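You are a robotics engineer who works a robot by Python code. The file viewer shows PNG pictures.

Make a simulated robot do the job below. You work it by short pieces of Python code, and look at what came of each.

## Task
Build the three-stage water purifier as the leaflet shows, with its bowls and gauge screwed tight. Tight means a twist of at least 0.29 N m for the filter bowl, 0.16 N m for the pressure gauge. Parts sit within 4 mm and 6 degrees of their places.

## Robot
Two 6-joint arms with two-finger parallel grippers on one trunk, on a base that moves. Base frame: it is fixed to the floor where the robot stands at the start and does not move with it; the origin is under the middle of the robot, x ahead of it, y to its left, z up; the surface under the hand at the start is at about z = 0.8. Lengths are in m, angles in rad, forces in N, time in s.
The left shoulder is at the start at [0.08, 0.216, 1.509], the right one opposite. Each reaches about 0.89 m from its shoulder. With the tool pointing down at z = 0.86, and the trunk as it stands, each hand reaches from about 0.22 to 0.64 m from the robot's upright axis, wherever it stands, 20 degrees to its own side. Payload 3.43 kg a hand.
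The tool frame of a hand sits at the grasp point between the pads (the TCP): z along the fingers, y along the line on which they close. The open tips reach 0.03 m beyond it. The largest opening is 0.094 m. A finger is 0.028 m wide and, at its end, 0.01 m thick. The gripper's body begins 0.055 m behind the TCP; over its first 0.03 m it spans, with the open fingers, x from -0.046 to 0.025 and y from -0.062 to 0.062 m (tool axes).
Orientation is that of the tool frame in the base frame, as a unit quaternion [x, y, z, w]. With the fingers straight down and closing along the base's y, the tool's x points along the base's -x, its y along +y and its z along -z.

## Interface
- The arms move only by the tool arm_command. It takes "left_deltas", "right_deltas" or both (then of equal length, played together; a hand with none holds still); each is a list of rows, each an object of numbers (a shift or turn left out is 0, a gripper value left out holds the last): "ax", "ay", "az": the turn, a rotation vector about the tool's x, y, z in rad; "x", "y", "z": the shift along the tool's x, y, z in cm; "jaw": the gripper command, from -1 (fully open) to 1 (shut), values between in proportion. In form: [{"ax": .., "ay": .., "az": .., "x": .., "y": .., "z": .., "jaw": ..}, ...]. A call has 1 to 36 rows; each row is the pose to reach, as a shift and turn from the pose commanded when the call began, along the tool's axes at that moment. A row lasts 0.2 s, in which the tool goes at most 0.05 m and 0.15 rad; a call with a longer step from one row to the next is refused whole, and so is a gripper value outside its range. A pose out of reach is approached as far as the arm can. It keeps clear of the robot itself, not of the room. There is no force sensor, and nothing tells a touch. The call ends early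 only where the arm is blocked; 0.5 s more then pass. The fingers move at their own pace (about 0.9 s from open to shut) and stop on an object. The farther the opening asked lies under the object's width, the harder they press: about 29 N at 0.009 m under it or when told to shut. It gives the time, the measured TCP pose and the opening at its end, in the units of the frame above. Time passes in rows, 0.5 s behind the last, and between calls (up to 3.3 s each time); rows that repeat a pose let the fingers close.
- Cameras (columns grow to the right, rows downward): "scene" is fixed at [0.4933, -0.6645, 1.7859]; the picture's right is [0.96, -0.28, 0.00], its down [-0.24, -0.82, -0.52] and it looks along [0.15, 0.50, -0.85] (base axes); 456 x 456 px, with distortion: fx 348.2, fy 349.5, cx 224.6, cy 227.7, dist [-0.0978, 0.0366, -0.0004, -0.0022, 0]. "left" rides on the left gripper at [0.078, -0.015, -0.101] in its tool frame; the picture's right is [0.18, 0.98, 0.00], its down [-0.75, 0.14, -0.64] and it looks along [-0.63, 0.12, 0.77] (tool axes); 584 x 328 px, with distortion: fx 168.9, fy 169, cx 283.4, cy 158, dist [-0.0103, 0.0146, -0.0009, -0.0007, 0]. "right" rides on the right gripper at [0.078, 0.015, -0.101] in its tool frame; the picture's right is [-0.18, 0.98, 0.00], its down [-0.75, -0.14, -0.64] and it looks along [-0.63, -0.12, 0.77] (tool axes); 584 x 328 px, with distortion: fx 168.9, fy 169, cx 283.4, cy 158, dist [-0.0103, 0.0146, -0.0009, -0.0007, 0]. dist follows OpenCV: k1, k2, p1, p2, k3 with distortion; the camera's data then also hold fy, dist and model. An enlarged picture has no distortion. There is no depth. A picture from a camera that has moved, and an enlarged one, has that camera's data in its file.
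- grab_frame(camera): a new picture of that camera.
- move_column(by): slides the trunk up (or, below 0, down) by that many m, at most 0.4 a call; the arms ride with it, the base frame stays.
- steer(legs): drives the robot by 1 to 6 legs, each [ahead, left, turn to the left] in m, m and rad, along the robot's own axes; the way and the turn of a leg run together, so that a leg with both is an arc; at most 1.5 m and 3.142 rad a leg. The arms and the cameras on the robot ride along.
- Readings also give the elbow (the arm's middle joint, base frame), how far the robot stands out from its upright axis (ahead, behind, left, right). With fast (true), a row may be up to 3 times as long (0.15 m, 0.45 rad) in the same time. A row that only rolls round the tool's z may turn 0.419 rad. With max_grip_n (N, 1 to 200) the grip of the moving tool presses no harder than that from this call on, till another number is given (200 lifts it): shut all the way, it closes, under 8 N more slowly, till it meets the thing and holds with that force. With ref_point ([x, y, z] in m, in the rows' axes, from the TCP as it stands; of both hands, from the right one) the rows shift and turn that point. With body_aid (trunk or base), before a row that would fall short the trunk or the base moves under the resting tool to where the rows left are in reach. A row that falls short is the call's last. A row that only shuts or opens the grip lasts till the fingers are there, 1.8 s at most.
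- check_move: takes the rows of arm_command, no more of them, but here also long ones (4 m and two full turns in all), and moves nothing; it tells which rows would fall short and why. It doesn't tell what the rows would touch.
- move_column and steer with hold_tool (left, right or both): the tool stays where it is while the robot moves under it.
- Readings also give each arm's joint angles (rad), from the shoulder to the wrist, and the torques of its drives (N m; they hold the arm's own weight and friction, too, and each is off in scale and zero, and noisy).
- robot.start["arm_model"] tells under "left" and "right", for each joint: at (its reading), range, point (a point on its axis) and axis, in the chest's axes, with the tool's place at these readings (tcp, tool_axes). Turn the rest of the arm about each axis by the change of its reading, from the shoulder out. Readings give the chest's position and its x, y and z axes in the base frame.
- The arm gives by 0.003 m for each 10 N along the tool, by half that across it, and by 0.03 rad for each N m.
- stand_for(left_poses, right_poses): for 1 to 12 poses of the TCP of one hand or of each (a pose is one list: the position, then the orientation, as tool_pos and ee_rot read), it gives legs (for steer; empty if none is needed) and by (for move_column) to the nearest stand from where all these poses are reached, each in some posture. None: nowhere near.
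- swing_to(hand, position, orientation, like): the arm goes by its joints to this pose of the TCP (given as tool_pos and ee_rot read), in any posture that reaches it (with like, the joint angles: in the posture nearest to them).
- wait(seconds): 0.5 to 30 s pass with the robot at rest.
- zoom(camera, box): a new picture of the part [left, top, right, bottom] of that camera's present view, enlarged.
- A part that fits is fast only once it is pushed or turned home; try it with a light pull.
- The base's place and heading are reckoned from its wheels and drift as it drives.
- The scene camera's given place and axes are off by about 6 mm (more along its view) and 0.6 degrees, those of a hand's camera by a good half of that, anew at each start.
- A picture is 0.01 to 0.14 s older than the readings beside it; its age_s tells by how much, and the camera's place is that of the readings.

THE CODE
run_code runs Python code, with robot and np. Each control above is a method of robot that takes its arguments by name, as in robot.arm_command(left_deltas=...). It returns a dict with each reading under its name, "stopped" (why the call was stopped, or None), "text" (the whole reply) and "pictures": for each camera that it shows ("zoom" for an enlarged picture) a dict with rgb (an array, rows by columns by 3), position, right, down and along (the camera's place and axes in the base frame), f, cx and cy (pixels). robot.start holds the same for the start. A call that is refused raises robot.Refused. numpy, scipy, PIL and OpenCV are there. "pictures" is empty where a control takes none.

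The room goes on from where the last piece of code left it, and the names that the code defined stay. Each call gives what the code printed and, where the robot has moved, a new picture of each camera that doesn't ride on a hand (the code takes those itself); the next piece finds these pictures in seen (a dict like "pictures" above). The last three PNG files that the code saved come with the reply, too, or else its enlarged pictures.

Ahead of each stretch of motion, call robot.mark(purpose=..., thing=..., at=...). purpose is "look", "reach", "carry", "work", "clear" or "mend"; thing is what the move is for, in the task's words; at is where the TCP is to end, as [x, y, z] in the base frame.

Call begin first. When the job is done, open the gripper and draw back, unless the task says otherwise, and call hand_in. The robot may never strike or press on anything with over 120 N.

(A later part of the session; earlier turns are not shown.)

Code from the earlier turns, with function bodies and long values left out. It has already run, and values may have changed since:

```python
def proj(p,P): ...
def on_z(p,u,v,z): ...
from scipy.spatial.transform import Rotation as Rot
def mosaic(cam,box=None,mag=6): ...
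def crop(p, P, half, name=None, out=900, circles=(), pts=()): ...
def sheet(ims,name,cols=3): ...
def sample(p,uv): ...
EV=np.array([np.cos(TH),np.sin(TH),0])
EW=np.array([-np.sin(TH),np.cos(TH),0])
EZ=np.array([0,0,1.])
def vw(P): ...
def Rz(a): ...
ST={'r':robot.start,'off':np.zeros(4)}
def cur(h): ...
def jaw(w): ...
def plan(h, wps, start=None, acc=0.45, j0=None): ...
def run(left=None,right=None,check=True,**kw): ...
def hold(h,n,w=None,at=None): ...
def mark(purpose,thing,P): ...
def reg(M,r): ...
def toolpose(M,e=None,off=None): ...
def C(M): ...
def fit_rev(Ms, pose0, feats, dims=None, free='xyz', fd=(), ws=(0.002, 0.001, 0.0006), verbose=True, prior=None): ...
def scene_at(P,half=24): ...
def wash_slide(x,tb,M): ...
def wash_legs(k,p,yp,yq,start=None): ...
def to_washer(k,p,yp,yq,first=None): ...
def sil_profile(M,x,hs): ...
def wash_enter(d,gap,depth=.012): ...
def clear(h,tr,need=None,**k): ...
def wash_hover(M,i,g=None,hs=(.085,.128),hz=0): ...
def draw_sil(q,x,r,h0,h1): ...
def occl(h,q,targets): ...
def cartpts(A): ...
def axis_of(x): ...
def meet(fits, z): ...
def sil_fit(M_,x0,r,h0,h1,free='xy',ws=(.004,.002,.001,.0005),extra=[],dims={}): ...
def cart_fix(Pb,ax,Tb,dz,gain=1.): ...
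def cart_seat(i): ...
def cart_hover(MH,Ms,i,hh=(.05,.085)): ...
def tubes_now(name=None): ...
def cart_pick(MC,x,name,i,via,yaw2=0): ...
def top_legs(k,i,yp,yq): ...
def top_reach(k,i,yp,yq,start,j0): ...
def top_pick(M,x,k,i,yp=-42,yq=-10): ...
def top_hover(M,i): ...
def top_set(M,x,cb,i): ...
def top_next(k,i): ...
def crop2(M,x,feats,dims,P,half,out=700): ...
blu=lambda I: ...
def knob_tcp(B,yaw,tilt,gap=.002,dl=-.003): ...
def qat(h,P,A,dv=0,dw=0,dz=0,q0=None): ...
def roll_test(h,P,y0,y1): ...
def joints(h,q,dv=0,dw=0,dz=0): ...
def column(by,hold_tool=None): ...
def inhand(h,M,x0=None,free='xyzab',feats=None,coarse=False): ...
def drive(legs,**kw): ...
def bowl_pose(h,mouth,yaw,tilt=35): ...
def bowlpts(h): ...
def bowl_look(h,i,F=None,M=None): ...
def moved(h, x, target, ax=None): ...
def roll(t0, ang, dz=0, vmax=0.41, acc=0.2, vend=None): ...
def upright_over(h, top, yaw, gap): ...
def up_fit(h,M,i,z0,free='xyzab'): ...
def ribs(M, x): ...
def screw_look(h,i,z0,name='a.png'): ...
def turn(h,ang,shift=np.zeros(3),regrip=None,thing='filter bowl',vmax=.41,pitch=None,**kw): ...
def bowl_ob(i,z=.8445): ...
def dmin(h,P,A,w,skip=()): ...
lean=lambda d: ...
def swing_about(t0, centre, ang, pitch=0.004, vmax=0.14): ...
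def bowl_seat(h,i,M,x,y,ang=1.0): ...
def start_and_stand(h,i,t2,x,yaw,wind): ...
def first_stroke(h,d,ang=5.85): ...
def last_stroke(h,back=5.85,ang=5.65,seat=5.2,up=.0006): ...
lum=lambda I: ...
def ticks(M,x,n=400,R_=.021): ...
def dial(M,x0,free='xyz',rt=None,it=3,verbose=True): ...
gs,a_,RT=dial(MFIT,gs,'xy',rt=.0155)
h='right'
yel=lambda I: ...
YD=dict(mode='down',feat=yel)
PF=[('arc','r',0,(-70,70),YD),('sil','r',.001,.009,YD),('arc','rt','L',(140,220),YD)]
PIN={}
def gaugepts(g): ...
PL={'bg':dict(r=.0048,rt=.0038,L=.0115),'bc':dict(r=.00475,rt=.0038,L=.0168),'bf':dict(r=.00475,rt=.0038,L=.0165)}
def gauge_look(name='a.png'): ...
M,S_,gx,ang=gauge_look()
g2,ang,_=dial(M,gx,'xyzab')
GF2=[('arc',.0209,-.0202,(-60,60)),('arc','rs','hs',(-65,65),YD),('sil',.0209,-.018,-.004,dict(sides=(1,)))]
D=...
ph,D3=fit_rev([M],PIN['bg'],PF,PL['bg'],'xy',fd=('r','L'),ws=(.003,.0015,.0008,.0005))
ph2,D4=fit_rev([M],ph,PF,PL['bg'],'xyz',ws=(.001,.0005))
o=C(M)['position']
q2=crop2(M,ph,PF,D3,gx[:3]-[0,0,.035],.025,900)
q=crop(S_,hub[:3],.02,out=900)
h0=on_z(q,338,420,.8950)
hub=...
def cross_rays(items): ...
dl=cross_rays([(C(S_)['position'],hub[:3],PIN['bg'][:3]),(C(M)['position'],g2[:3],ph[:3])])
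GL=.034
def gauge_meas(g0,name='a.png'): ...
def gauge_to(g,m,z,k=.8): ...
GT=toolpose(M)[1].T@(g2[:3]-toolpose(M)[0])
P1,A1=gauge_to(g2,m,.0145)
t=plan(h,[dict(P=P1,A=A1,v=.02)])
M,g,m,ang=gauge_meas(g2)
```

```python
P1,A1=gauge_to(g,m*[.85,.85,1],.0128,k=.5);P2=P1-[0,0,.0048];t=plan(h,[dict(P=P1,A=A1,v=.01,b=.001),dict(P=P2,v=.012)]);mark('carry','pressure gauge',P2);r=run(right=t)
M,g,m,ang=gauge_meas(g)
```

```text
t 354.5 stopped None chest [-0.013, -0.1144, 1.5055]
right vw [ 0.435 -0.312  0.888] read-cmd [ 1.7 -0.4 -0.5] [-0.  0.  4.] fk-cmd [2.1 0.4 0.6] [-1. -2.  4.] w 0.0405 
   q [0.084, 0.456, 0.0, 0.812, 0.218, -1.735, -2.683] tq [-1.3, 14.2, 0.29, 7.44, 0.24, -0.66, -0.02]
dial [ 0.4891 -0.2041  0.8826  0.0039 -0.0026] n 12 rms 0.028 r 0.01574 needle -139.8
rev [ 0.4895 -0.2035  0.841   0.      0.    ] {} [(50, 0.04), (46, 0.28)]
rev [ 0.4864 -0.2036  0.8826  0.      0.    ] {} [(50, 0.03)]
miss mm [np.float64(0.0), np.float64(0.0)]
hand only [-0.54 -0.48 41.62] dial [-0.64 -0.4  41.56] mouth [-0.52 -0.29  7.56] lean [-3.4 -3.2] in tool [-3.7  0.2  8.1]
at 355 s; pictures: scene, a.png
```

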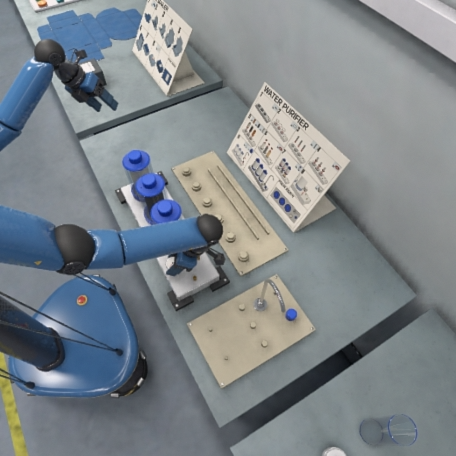

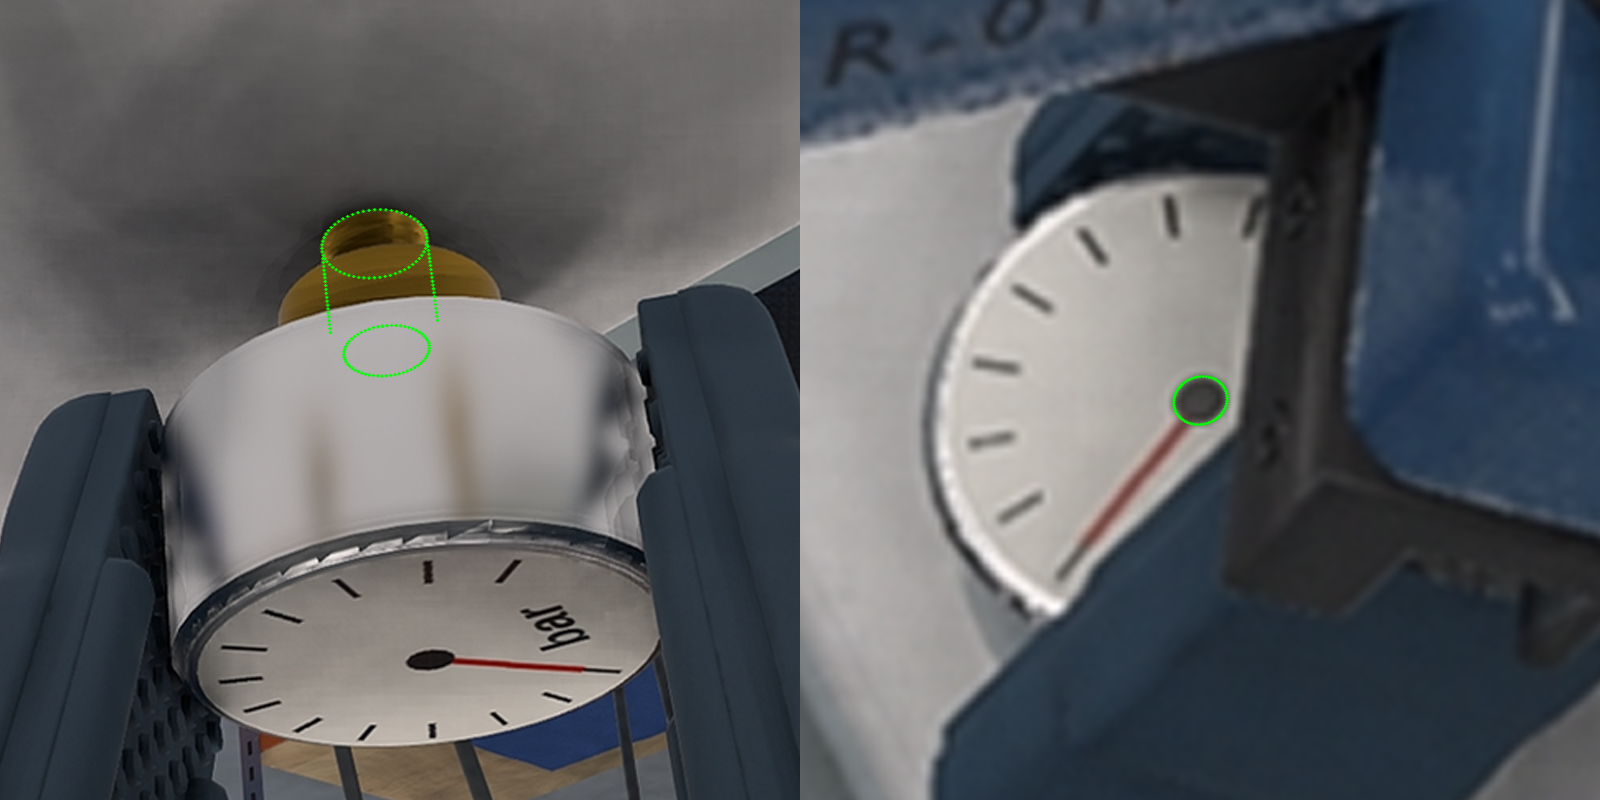

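```python
P,A=cur(h);t=plan(h,[dict(P=P+.0003*EV+.0002*EW-[0,0,.004],v=.012)]);mark('carry','pressure gauge',t[-1][0]);r=run(right=t)
def gauge_top(z0=None,name='a.png'):
    r=ST['r'];M=reg(mosaic('right',[200,20,360,170]),r);Pt,At=toolpose(M);g,ang,_=dial(M,np.r_[Pt+At@GT,0,0],'xyzab');S_=scene_at(g[:3]-[0,0,.02],22)
    print('in tool',(At.T@(g[:3]-Pt)*1e3).round(1),'lean',(vw(axis_of(g))[:2]*1e3).round(1),'hand: dial - pin',(vw(g[:3]-PIN['bg'][:3])*1e3).round(1),'needle in tool',(np.degrees(ang-np.arctan2(At[1,0],At[0,0]))%360).round(1))
    try:
        hub,_=fit_rev([S_],np.r_[PIN['bg'][:2],z0 or g[2]],[('arc',.00194,0,(-180,180),dict(mode='up',feat=lum))],{},'xz',ws=(.0015,.001,.0007,.0005));print('scene: dial - pin',(vw(hub[:3]-PIN['bg'][:3])*1e3).round(2))
    except Exception as e: hub=g
    sheet([crop(M,g[:3]-[0,0,.02],.035,out=700),crop(S_,hub[:3],.035,out=700,circles=[[*hub[:3],.002]])],name,2);return M,g,ang,hub
GT=np.array([-.0037,.0002,.0081]);M,g,ang,hub=gauge_top()
```

```text
t 355.2 stopped None chest [-0.0129, -0.1135, 1.5047]
right vw [ 0.4353 -0.3118  0.884 ] read-cmd [1.1 0.5 0.5] [-0.  0.  4.] fk-cmd [1.7 1.4 0.8] [ 1. -0.  3.] w 0.0405 
   q [0.084, 0.463, 0.0, 0.789, 0.22, -1.721, -2.686] tq [-1.53, 14.77, 0.42, 7.15, 0.17, -0.17, -0.09]
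dial [ 0.4889 -0.2036  0.8795  0.0057  0.0013] n 12 rms 0.038 r 0.01574 needle -139.9
in tool [-3.6  0.2  8.1] lean [ 0.  -5.8] hand: dial - pin [ 1.7 -0.9 38.5] needle in tool 239.3
rev [ 0.4871 -0.2031  0.8788  0.      0.    ] {} [(50, 0.02)]
scene: dial - pin [ 0.07 -0.02 37.82]
at 355 s; pictures: scene, a.png
```

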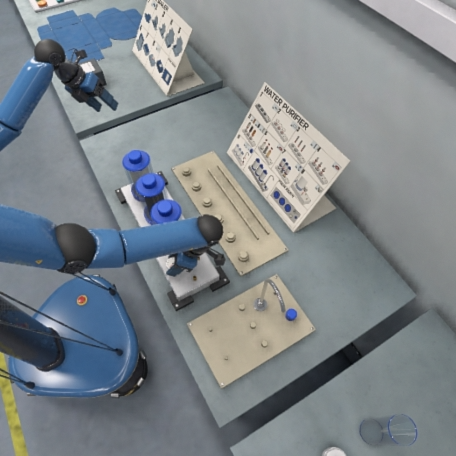

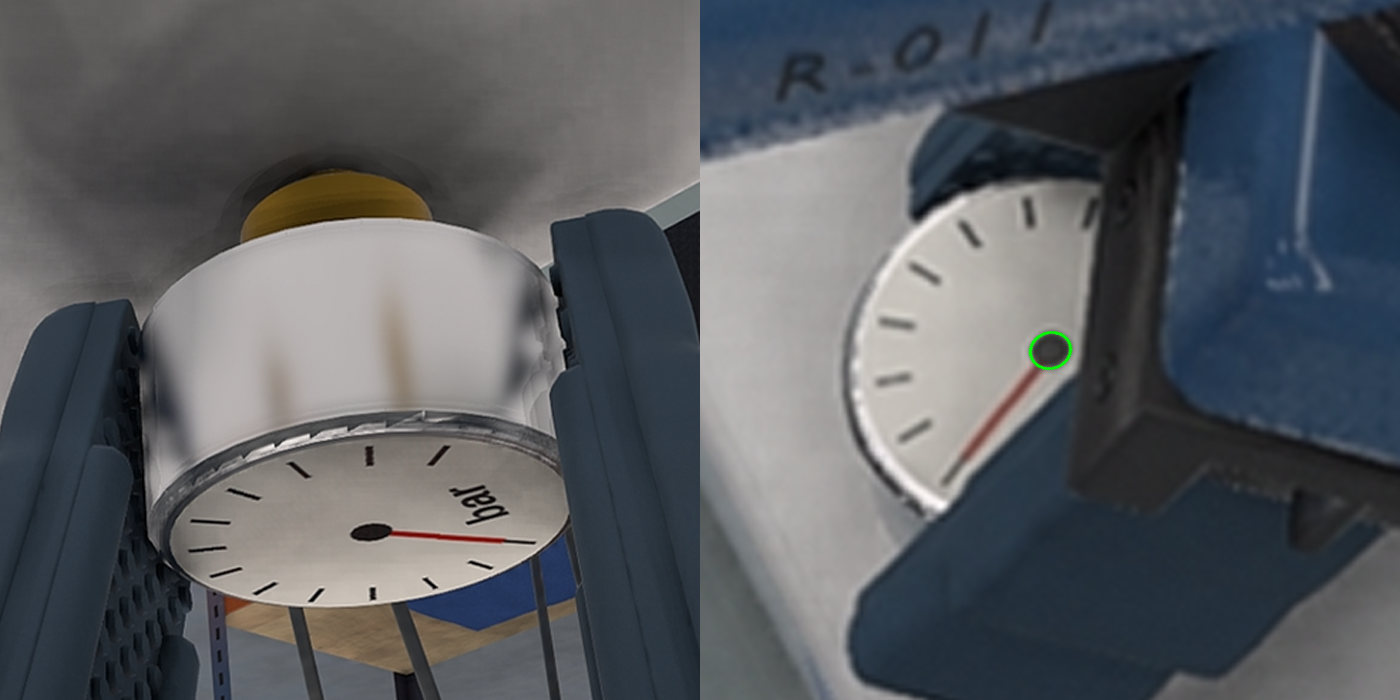

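```python
P,A=cur(h);GC_=P+A@GT;t=swing_about((P-[0,0,.0004],A,1.),GC_,1.4,pitch=.0018)
clear(h,[(p,a,jaw(.042)) for p,a,_ in t],skip=['bg'],top=3);mark('work','pressure gauge',t[-1][0]);r=run(right=t);M,g,ang,hub=gauge_top()
```

```text
right 11 rows; ik err 0.0000 q4min 0.82 q6max 1.72 q7 -2.63 -1.51 ['manifold:10mm finger@10', 'collar3:15mm finger@3', 'bowl3:15mm plate@0']
t 357.7 stopped None chest [-0.0133, -0.1134, 1.5049]
right vw [ 0.4266 -0.315   0.8832] read-cmd [1.3 0.9 0.1] [-1. -2.  4.] fk-cmd [1.9 0.4 1.4] [-3. -3.  4.] w 0.0405 
   q [0.243, 0.044, 0.0, 1.382, 0.52, -1.384, -1.515] tq [0.14, 8.56, 0.43, 7.26, 0.02, 0.01, -0.04]
dial [ 0.4891 -0.2042  0.8787  0.0034 -0.006 ] n 12 rms 0.025 r 0.01574 needle 139.7
in tool [-3.8  0.2  8.4] lean [-6.6 -1.9] hand: dial - pin [ 1.8 -1.6 37.7] needle in tool 239.0
rev [ 0.4878 -0.2031  0.8795  0.      0.    ] {} [(18, 0.05)]
scene: dial - pin [ 0.81 -0.19 38.53]
at 358 s; pictures: scene, a.png
```

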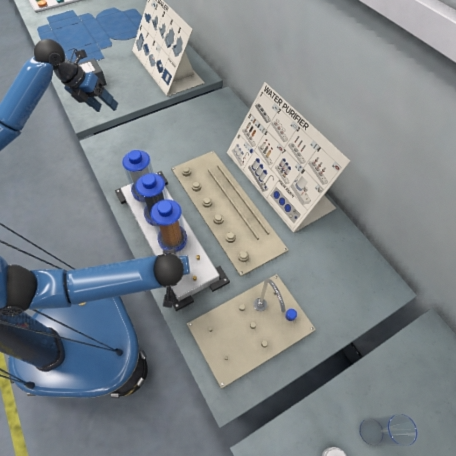

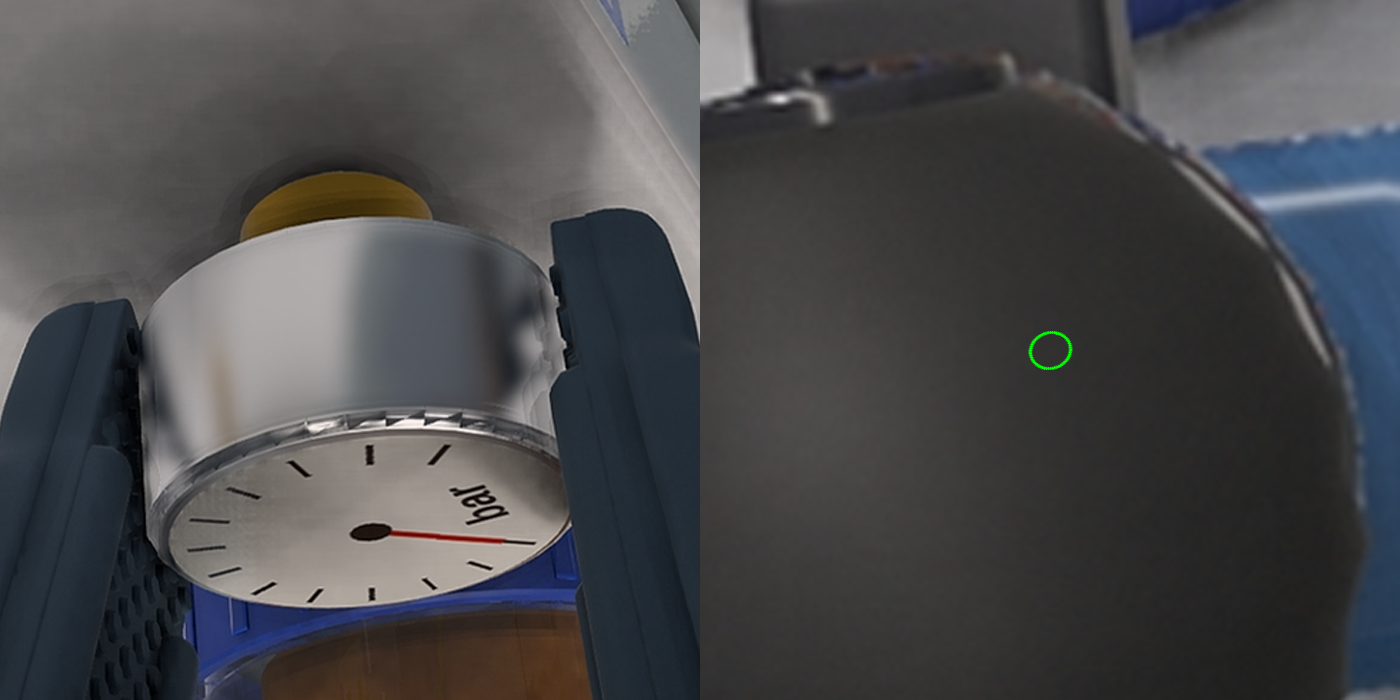

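```python
P,A=cur(h);t=swing_about((P,A,1.),GC_,1.39,pitch=.0018)
clear(h,[(p,a,jaw(.052)) for p,a,_ in t],skip=['bg'],top=3);mark('work','pressure gauge',t[-1][0]);r=run(right=t);M,g,ang,hub=gauge_top()
```

```text
right 11 rows; ik err 0.0000 q4min 1.41 q6max 1.35 q7 -1.45 0.4 ['manifold:9mm finger@10', 'collar3:11mm finger@8', 'bowl3:13mm finger@10']
t 360.2 stopped None chest [-0.0135, -0.1142, 1.505]
right vw [ 0.422  -0.307   0.8828] read-cmd [-0.5  0.5  0.8] [0. 0. 6.] fk-cmd [-0.1  0.6  1.6] [-3.  1.  6.] w 0.0405 
   q [-0.122, -0.171, 0.0, 1.606, -0.183, -0.948, 0.396] tq [0.61, 6.59, 0.29, 9.51, -1.11, 0.43, 0.14]
dial [ 0.4879 -0.2036  0.8783 -0.0037 -0.0021] n 8 rms 0.03 r 0.01574 needle 60.1
in tool [-3.8  0.1  8.6] lean [-1.2  4.1] hand: dial - pin [ 0.7 -0.6 37.3] needle in tool 238.9
rev [ 0.4872 -0.2031  0.878   0.      0.    ] {} [(50, 0.02)]
scene: dial - pin [ 0.21 -0.05 37.05]
at 360 s; pictures: scene, a.png
```

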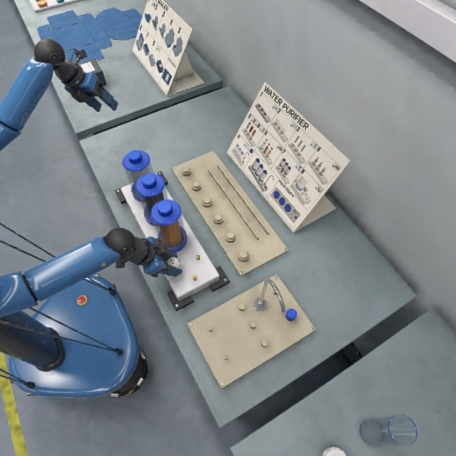

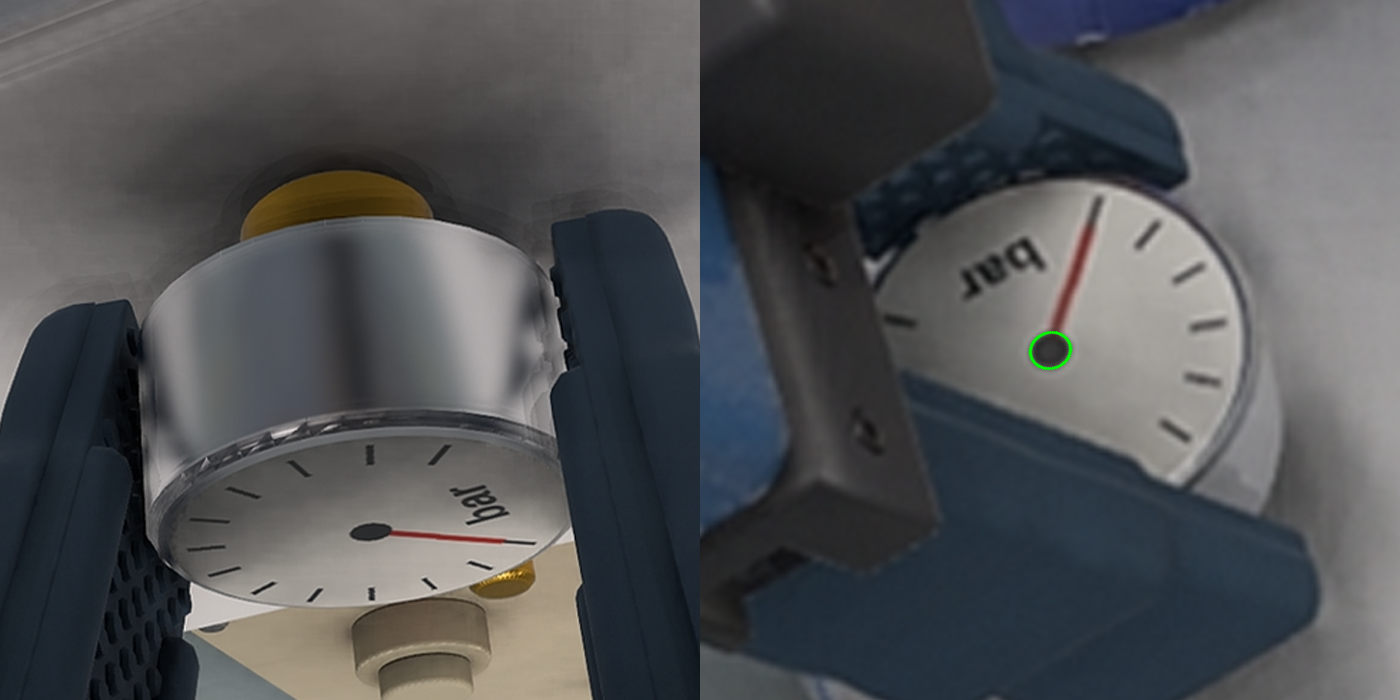

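```python
def gauge_stroke(back=2.79,ang=2.79,vmax=.147,grip=16):
    P,A=cur(h);t=hold(h,1,w=.052);t+=swing_about(t[-1],GC_,-back,pitch=0,vmax=.147);t+=hold(h,1,w=0,at=t[-1])
    t2=swing_about(t[-1],GC_,ang,pitch=.00175,vmax=vmax);n=len(t2);t2=[(p+.0005*EW*(i+1)/n*ang/2.79,a,j) for i,(p,a,j) in enumerate(t2)]
    t=[(p-.0005*EW*min(1,i/10)*ST.get('gw',0),a,j) for i,(p,a,j) in enumerate(t)];t2=[(p-.0005*EW*ST.get('gw',0),a,j) for p,a,j in t2];ST['gw']=ang/2.79
    clear(h,t[:-1],skip=['bg'],top=3);mark('work','pressure gauge',t2[-1][0]);r=run(right=t,max_grip_n=grip)
    M=reg(mosaic('right',[200,20,360,170]),r);Pt,At=toolpose(M);g,a0,_=dial(M,np.r_[Pt+At@GT,0,0],'xyz',verbose=False);print('gripped: in tool',(At.T@(g[:3]-Pt)*1e3).round(1),'needle',np.degrees(a0).round(1))
    r=run(right=t2);M,g,a1,hub=gauge_top();print('turned deg',(np.degrees(a0-a1)%360).round(1),'of',np.degrees(ang).round(1));return r,np.degrees(a0-a1)%360
for k in range(2):
    r,d=gauge_stroke()
    if d<155: break
```

```text
right 22 rows; ik err 0.0000 q4min 0.79 q6max 1.72 q7 -2.68 0.4 ['manifold:9mm finger@4', 'collar3:11mm finger@18', 'bowl3:12mm plate@21']
t 366.4 stopped None chest [-0.0124, -0.1154, 1.506]
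right vw [ 0.4353 -0.3118  0.8828] read-cmd [ 0.6 -0.2  0.7] [-1.  0.  0.] fk-cmd [ 2.5 -0.3  1.5] [-4. -3.  3.] w 0.0406 
   q [0.082, 0.466, 0.0, 0.78, 0.216, -1.712, -2.684] tq [0.39, 14.42, 0.26, 7.53, -0.17, -0.96, -0.09]
gripped: in tool [-4.3  0.2  7.1] needle 60.3
t 371.1 stopped None chest [-0.0132, -0.1144, 1.5051]
right vw [ 0.422  -0.3065  0.882 ] read-cmd [1.4 0.5 1.9] [-6.  2. -2.] fk-cmd [0.3 0.  0.4] [-6.  2. -1.] w 0.0406 
   q [-0.127, -0.168, 0.0, 1.597, -0.194, -0.946, 0.412] tq [-1.21, 6.13, 0.35, 8.98, -0.12, 0.45, -0.03]
dial [ 0.4876 -0.2035  0.8777 -0.004  -0.0019] n 10 rms 0.051 r 0.01574 needle -99.8
in tool [-4.2  0.1  7.3] lean [-1.   4.3] hand: dial - pin [ 0.5 -0.5 36.6] needle in tool 79.4
rev [ 0.4871 -0.2031  0.8775  0.      0.    ] {} [(50, 0.02)]
scene: dial - pin [ 0.1  -0.02 36.54]
turned deg 160.1 of 159.9
right 22 rows; ik err 0.0000 q4min 0.78 q6max 1.71 q7 -2.69 0.41 ['manifold:9mm finger@4', 'collar3:10mm finger@3', 'bowl3:13mm finger@0']
t 377.2 stopped None chest [-0.013, -0.114, 1.5051]
right vw [ 0.4352 -0.3128  0.882 ] read-cmd [ 2.6  1.5 -0.1] [1. 4. 4.] fk-cmd [2.  0.8 0.8] [-1.  3.  3.] w 0.0408 
   q [0.086, 0.473, 0.0, 0.763, 0.218, -1.709, -2.69] tq [-0.04, 14.16, 0.43, 6.22, -0.45, -0.63, -0.04]
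gripped: in tool [2.  2.1 0.8] needle -132.0
t 381.8 stopped None chest [-0.0136, -0.1149, 1.5051]
right vw [ 0.422  -0.3065  0.8812] read-cmd [ 0.7 -0.2 -0. ] [-10.  -2.   3.] fk-cmd [ 0.2 -0.1  0.8] [-8. -1.  4.] w 0.0403 
   q [-0.127, -0.168, 0.0, 1.595, -0.194, -0.942, 0.407] tq [-0.58, 7.24, 0.47, 9.23, -0.58, 0.68, 0.0]
dial [ 0.4878 -0.2034  0.8758  0.0928 -0.0874] n 8 rms 0.04 r 0.01574 needle 79.3
in tool [-3.5  0.   8.6] lean [-105.7  -70.6] hand: dial - pin [ 0.7 -0.5 34.8] needle in tool 258.1
rev [ 0.4871 -0.2031  0.8764  0.      0.    ] {} [(50, 0.01)]
scene: dial - pin [ 0.13 -0.03 35.39]
turned deg 148.6 of 159.9
at 382 s; pictures: scene, a.png
```

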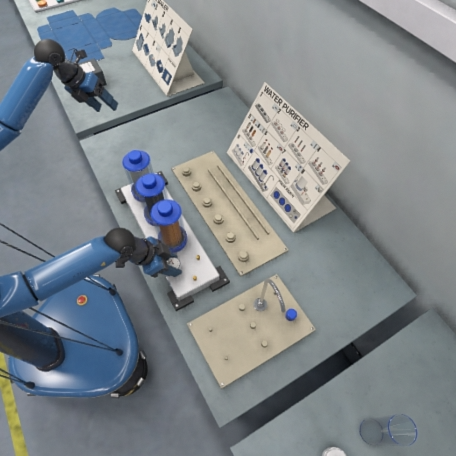

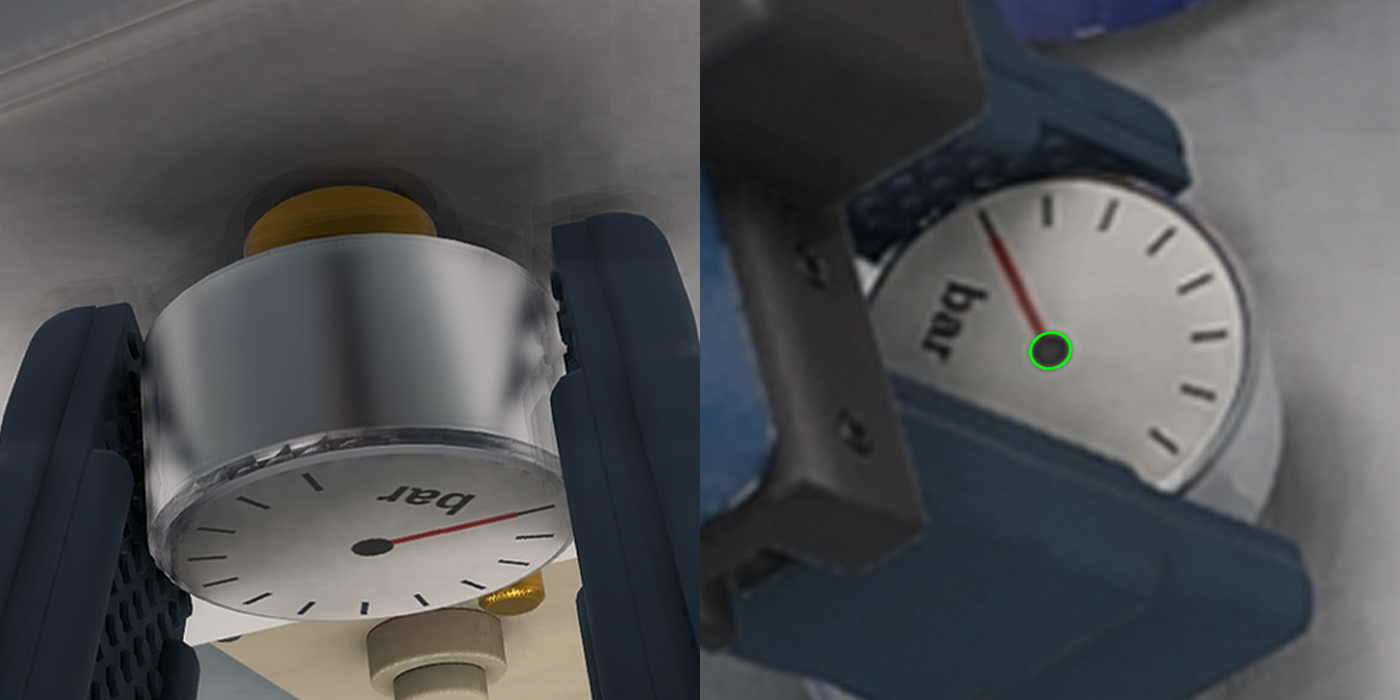

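```python
def needle(M,c):
    q=C(M);s=np.linspace(-.018,.018,360);X,Y=np.meshgrid(s,s);I=sample(M,proj(q,c+np.stack([X,Y,0*X],-1).reshape(-1,3)).reshape(360,360,2)).astype(float)
    red=(I[...,0]>1.45*I[...,1])&(I[...,0]>1.45*I[...,2])&(I[...,0]>50)&(np.hypot(X,Y)<.0145)
    if red.sum()<60: return np.nan
    p=np.c_[X[red],Y[red]];u=np.linalg.svd(p-p.mean(0),full_matrices=False)[2][0];u*=np.sign(u@p.mean(0));return float(np.degrees(np.arctan2(u[1],u[0])).round(1))
def gauge_top(name='a.png'):
    r=ST['r'];M=reg(mosaic('right',[200,20,360,170]),r);Pt,At=toolpose(M);c=Pt+At@GT;S_=scene_at(c-[0,0,.02],22)
    hub,_=fit_rev([S_],np.r_[PIN['bg'][:2],c[2]],[('arc',.00194,0,(-180,180),dict(mode='up',feat=lum))],{},'xz',ws=(.0015,.001,.0007,.0005),verbose=False)
    a=needle(M,c);print('needle hand',a,'scene',needle(S_,hub[:3]),'scene dial - pin',(vw(hub[:3]-PIN['bg'][:3])*1e3).round(2))
    sheet([crop(M,c-[0,0,.02],.035,out=700),crop(S_,hub[:3],.035,out=700,circles=[[*hub[:3],.002]])],name,2);return a
def gauge_stroke(back=2.79,ang=2.79,vmax=.147,grip=16,sink=None):
    t=hold(h,1,w=.052);t+=swing_about(t[-1],GC_,-back,pitch=0,vmax=.147);t+=hold(h,1,w=0,at=t[-1])
    t2=swing_about(t[-1],GC_,ang,pitch=.00175 if sink is None else sink,vmax=vmax);n=len(t2)
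    t=[(p-.0005*EW*min(1,i/10)*back/2.79,a,j) for i,(p,a,j) in enumerate(t)];t2=[(p+.0005*EW*((i+1)/n*ang-back)/2.79,a,j) for i,(p,a,j) in enumerate(t2)]
    clear(h,t[:-1],skip=['bg'],top=3);mark('work','pressure gauge',t2[-1][0]);run(right=t,max_grip_n=grip);return run(right=t2)
a0=gauge_top('b.png');r=gauge_stroke();a1=gauge_top();print('turned',(a0-a1)%360)
```

```text
needle hand 100.3 scene 100.4 scene dial - pin [ 0.13 -0.03 35.39]
right 22 rows; ik err 0.0000 q4min 0.78 q6max 1.71 q7 -2.69 0.41 ['manifold:8mm finger@4', 'collar3:10mm finger@3', 'bowl3:13mm finger@0']
t 387.9 stopped None chest [-0.0129, -0.114, 1.5051]
right vw [ 0.4352 -0.3128  0.8812] read-cmd [ 0.8  1.7 -0.6] [-3.  1.  7.] fk-cmd [ 0.6  1.5 -0.5] [-3. -1.  6.] w 0.0406 
   q [0.082, 0.468, 0.0, 0.766, 0.215, -1.703, -2.69] tq [0.3, 13.63, 0.45, 7.1, -0.19, -0.47, -0.1]
t 392.5 stopped None chest [-0.0131, -0.114, 1.505]
right vw [ 0.422  -0.3065  0.8804] read-cmd [-0.2  0.4  0.1] [-7.  0.  8.] fk-cmd [0.4 0.1 0.3] [-8.  1.  7.] w 0.0407 
   q [-0.124, -0.168, 0.0, 1.592, -0.19, -0.939, 0.4] tq [0.17, 7.61, 0.31, 10.03, -0.84, 0.77, 0.0]
needle hand -58.1 scene -57.7 scene dial - pin [ 0.23 -0.05 34.55]
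turned 158.4
at 392 s; pictures: scene, b.png, a.png
```

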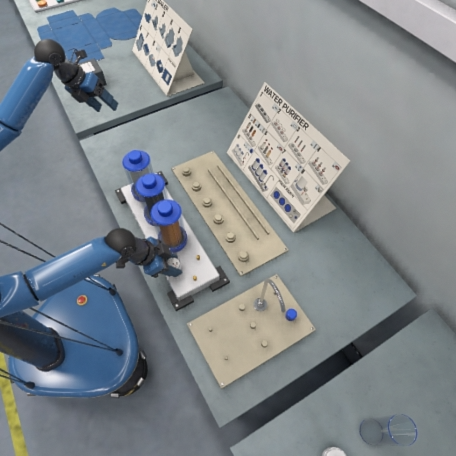

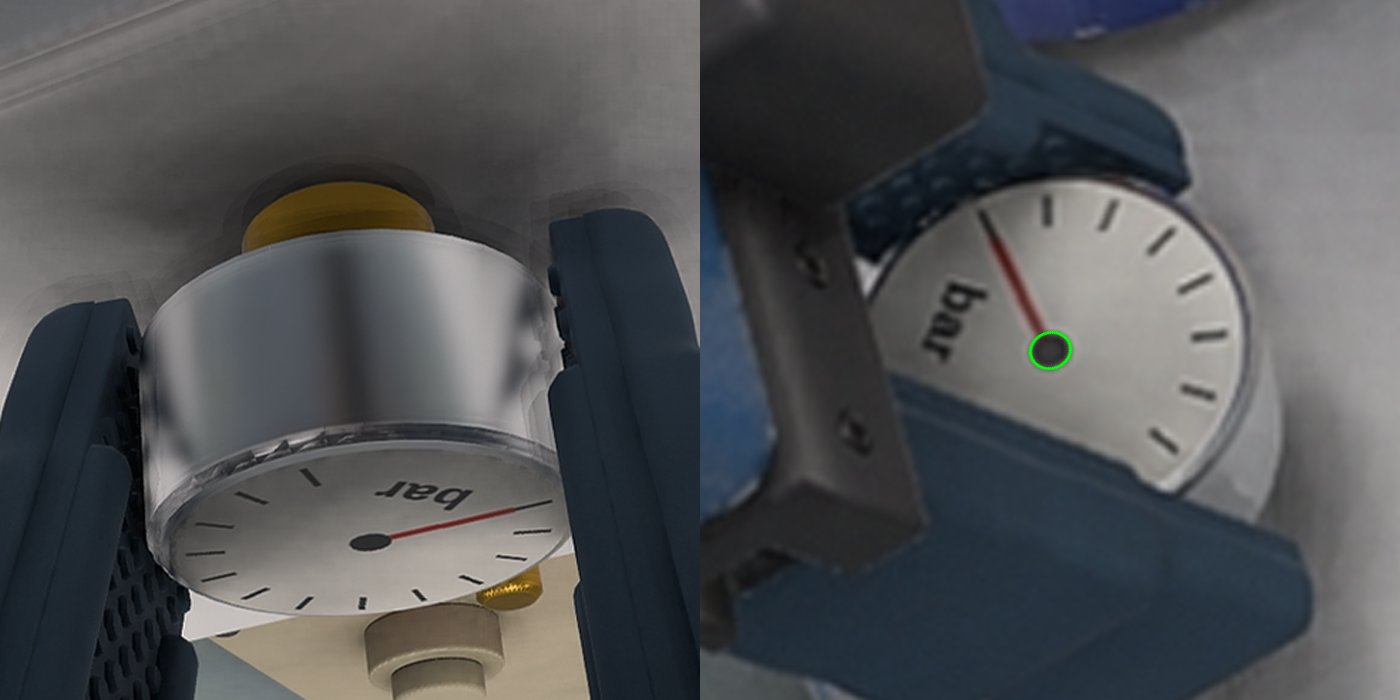

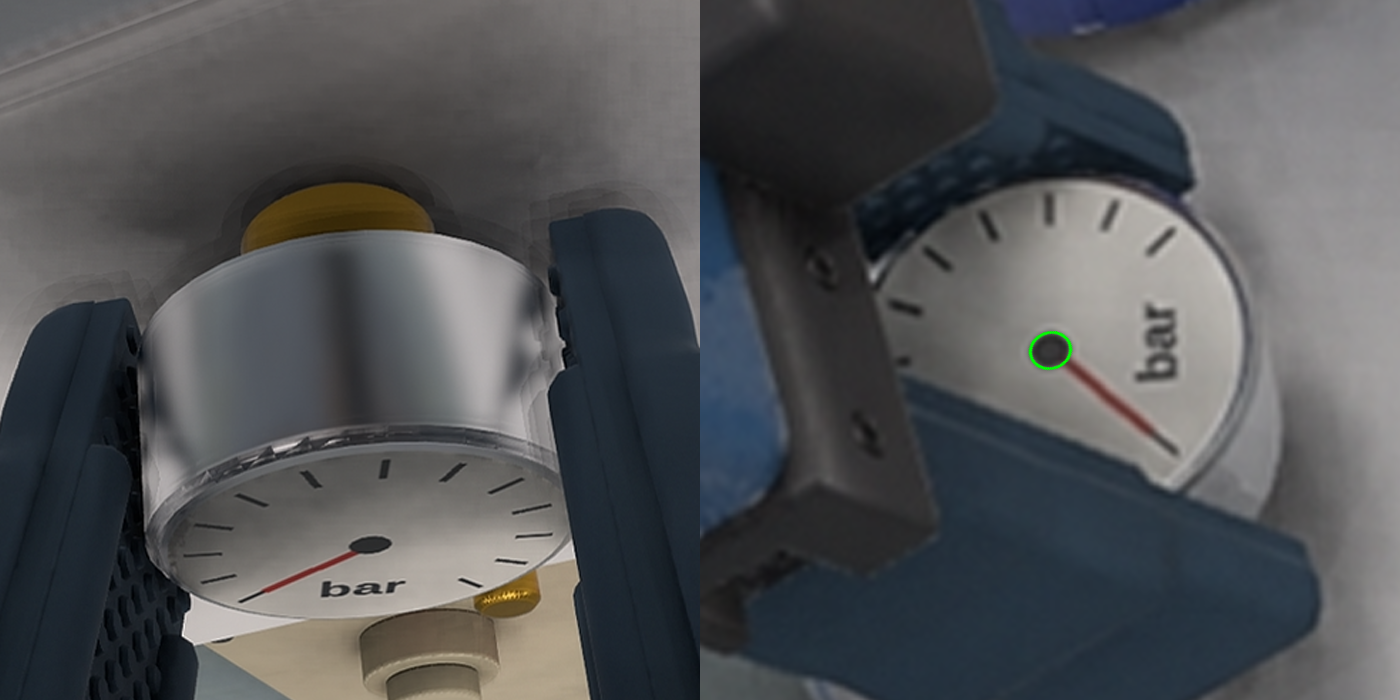

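```python
a0=a1;r=gauge_stroke(back=2.5,ang=1.75,vmax=.13,grip=17,sink=.001);a1=gauge_top();print('turned',(a0-a1)%360)
```

```text
right 20 rows; ik err 0.0000 q4min 0.89 q6max 1.69 q7 -2.46 0.41 ['manifold:7mm finger@3', 'collar3:10mm finger@3', 'bowl3:13mm finger@0']
t 398.2 stopped None chest [-0.0127, -0.1143, 1.5051]
right vw [ 0.4337 -0.3143  0.8804] read-cmd [0.5 0.1 1. ] [-1. -3.  7.] fk-cmd [1.5 0.9 0.4] [ 0. -3.  5.] w 0.0412 
   q [0.14, 0.394, 0.0, 0.888, 0.319, -1.688, -2.463] tq [-0.53, 12.35, 0.49, 6.35, -0.23, -0.97, 0.01]
t 401.7 stopped None chest [-0.0129, -0.1148, 1.5051]
right vw [ 0.4227 -0.312   0.8802] read-cmd [ 0.1 -0.6 -0.7] [-5. -0.  4.] fk-cmd [1.1 0.  0.5] [-5. -2.  7.] w 0.041 
   q [0.143, -0.124, 0.0, 1.55, 0.377, -1.052, -0.817] tq [-0.82, 6.79, 0.37, 9.38, 0.65, 0.62, -0.08]
needle hand -158.1 scene nan scene dial - pin [ 1.53 -0.35 34.83]
turned 100.0
at 402 s; pictures: scene, a.png
```

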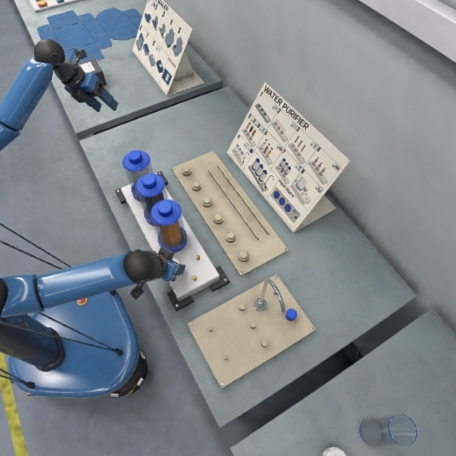

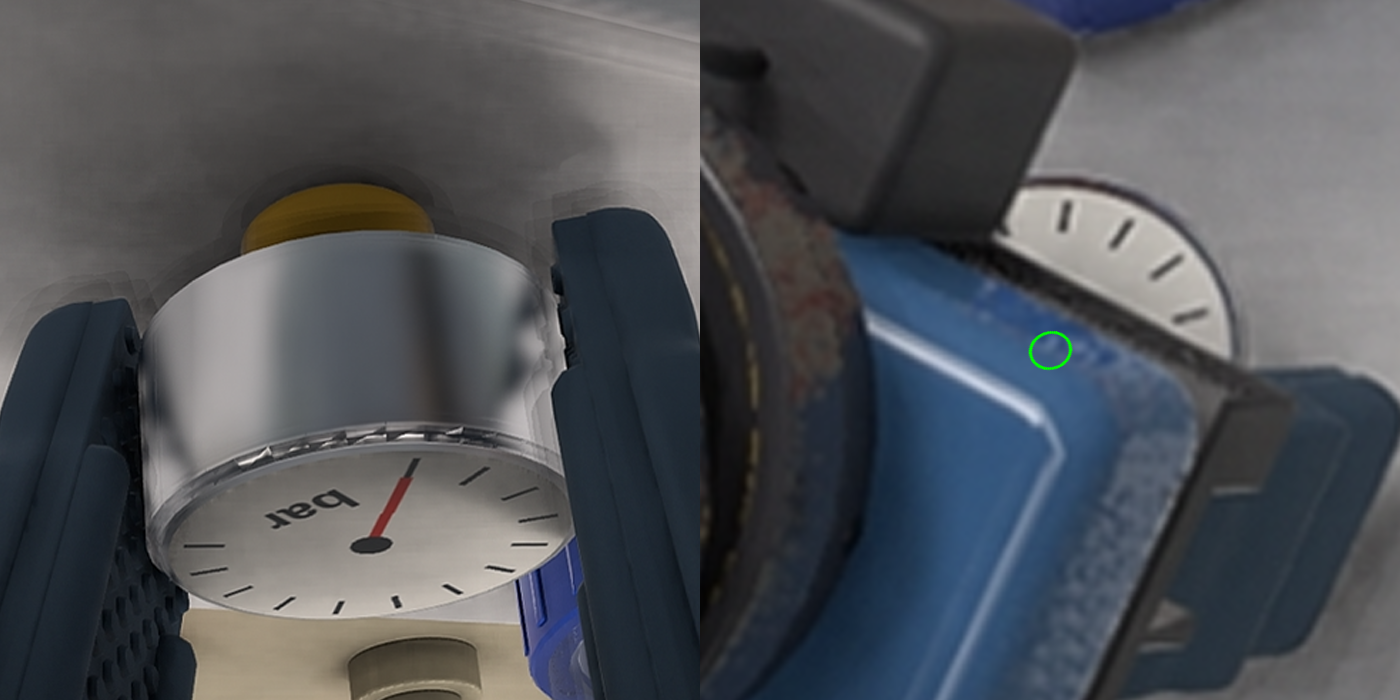

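```python
a0=a1;P,A=cur(h);t=swing_about((P,A,1.),GC_,.75,pitch=.001,vmax=.12);mark('work','pressure gauge',t[-1][0]);r=run(right=t);a1=gauge_top();print('turned',(a0-a1)%360)
```

```text
t 403.6 stopped None chest [-0.0128, -0.1143, 1.5051]
right vw [ 0.4219 -0.3066  0.88  ] read-cmd [ 1.  -0.1  0.1] [-5.  0.  0.] fk-cmd [0.4 0.1 0.2] [-6.  0.  1.] w 0.041 
   q [-0.126, -0.168, 0.0, 1.59, -0.194, -0.937, 0.41] tq [-0.59, 5.69, 0.36, 8.99, -0.46, 0.34, 0.0]
needle hand 158.6 scene 159.0 scene dial - pin [ 0.16 -0.04 33.76]
turned 43.30000000000001
at 404 s; pictures: scene, a.png
```

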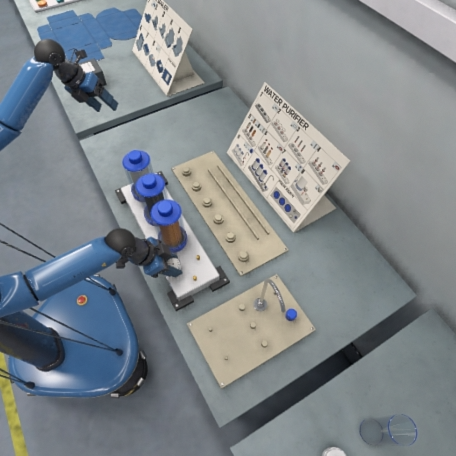

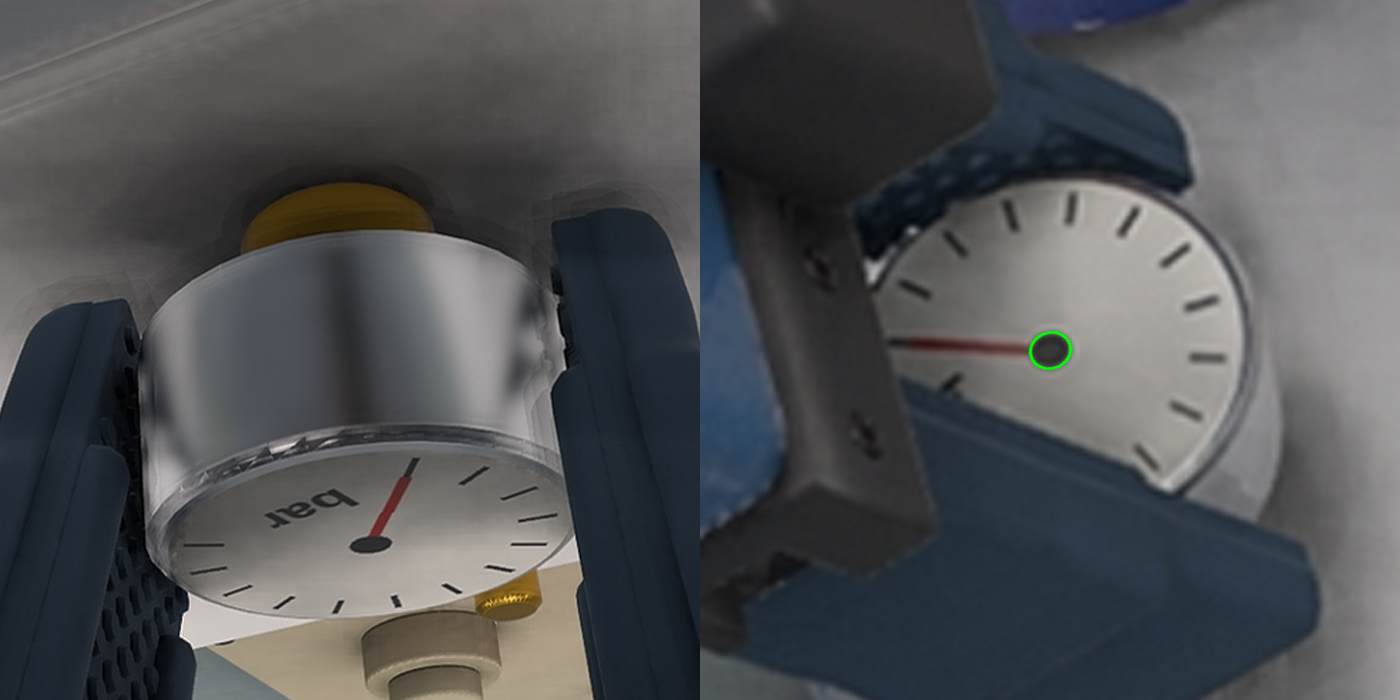

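```python
a0=a1;r=gauge_stroke(back=2.79,ang=1.6,vmax=.14,grip=17,sink=.0015);a1=gauge_top();print('turned',(a0-a1)%360)
```

```text
right 22 rows; ik err 0.0000 q4min 0.77 q6max 1.70 q7 -2.69 0.41 ['manifold:7mm finger@4', 'collar3:10mm finger@3', 'bowl3:13mm finger@0']
t 409.9 stopped None chest [-0.013, -0.1141, 1.5051]
right vw [ 0.4353 -0.3127  0.88  ] read-cmd [ 1.9  1.  -1.1] [-4.  3.  3.] fk-cmd [1.9 0.3 0.5] [-3.  3.  2.] w 0.0409 
   q [0.086, 0.478, 0.0, 0.747, 0.216, -1.698, -2.691] tq [0.04, 13.91, 0.45, 6.7, -0.38, -0.58, 0.0]
t 412.9 stopped None chest [-0.0131, -0.1145, 1.5051]
right vw [ 0.4249 -0.3145  0.8797] read-cmd [ 0.8 -1.3  0.7] [-4. -1.  3.] fk-cmd [ 0.5 -0.4  0.3] [-3.  1.  2.] w 0.041 
   q [0.229, -0.016, 0.0, 1.436, 0.506, -1.276, -1.325] tq [-1.16, 7.49, 0.32, 8.37, 0.55, 0.18, -0.02]
needle hand 66.4 scene nan scene dial - pin [-0.22  0.05 35.67]
turned 92.19999999999999
at 413 s; pictures: scene, a.png
```

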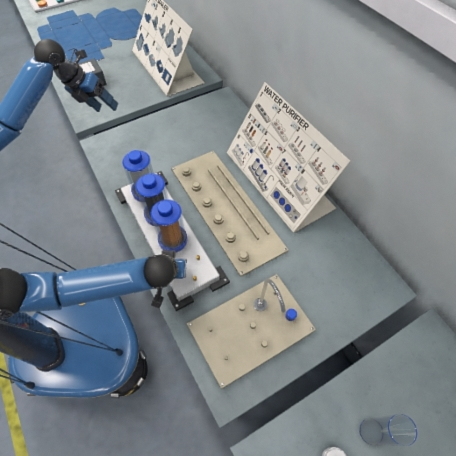

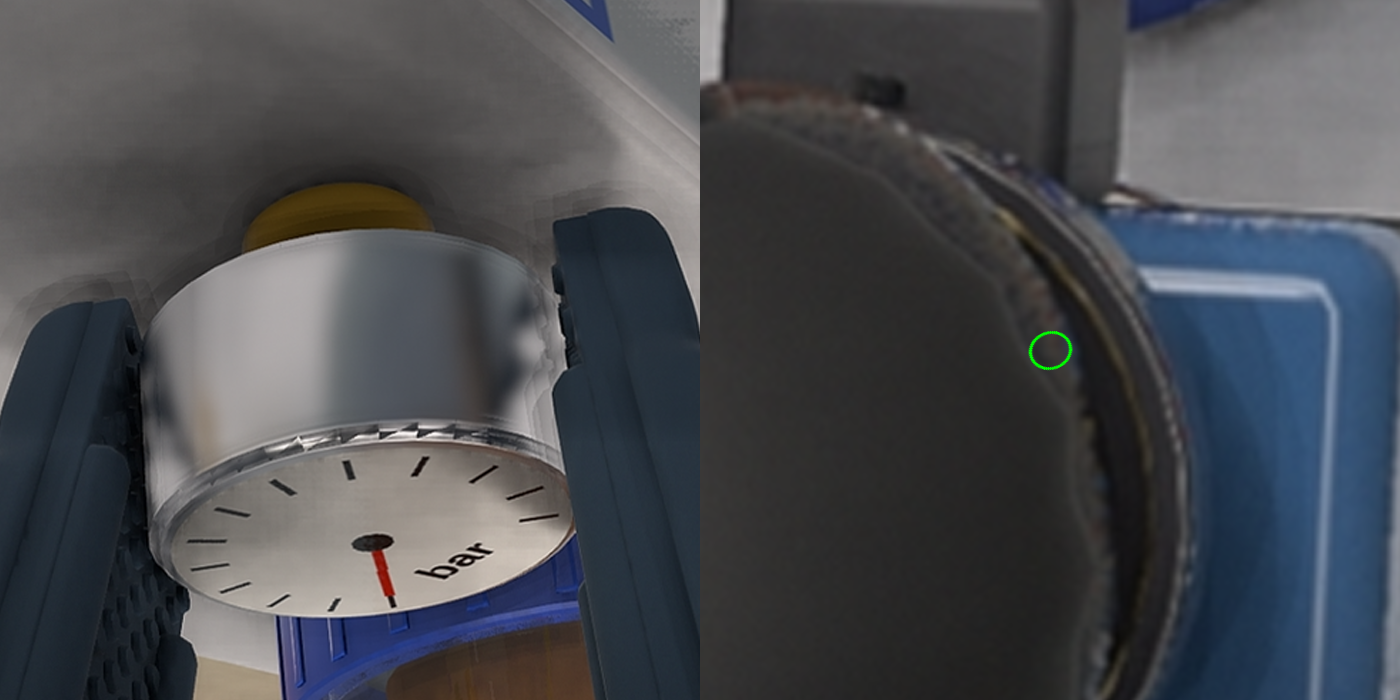

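```python
a0=a1;P,A=cur(h);t=swing_about((P,A,1.),GC_,1.19,pitch=.0015,vmax=.13);t=[(p+.0002*EW*(i+1)/len(t),a,j) for i,(p,a,j) in enumerate(t)];mark('work','pressure gauge',t[-1][0]);r=run(right=t);a1=gauge_top();print('turned',(a0-a1)%360)
```

```text
t 415.4 stopped None chest [-0.0138, -0.1154, 1.5051]
right vw [ 0.4217 -0.3065  0.8794] read-cmd [-0.3 -0.4  0.2] [-5.  2.  2.] fk-cmd [ 0.9 -0.4  1.1] [-7.  3.  3.] w 0.041 
   q [-0.126, -0.164, 0.0, 1.587, -0.192, -0.941, 0.407] tq [-1.88, 8.14, 0.35, 9.9, 0.05, 1.07, -0.09]
needle hand -1.4 scene -1.0 scene dial - pin [ 0.21 -0.05 32.99]
turned 67.80000000000001
at 415 s; pictures: scene, a.png
```

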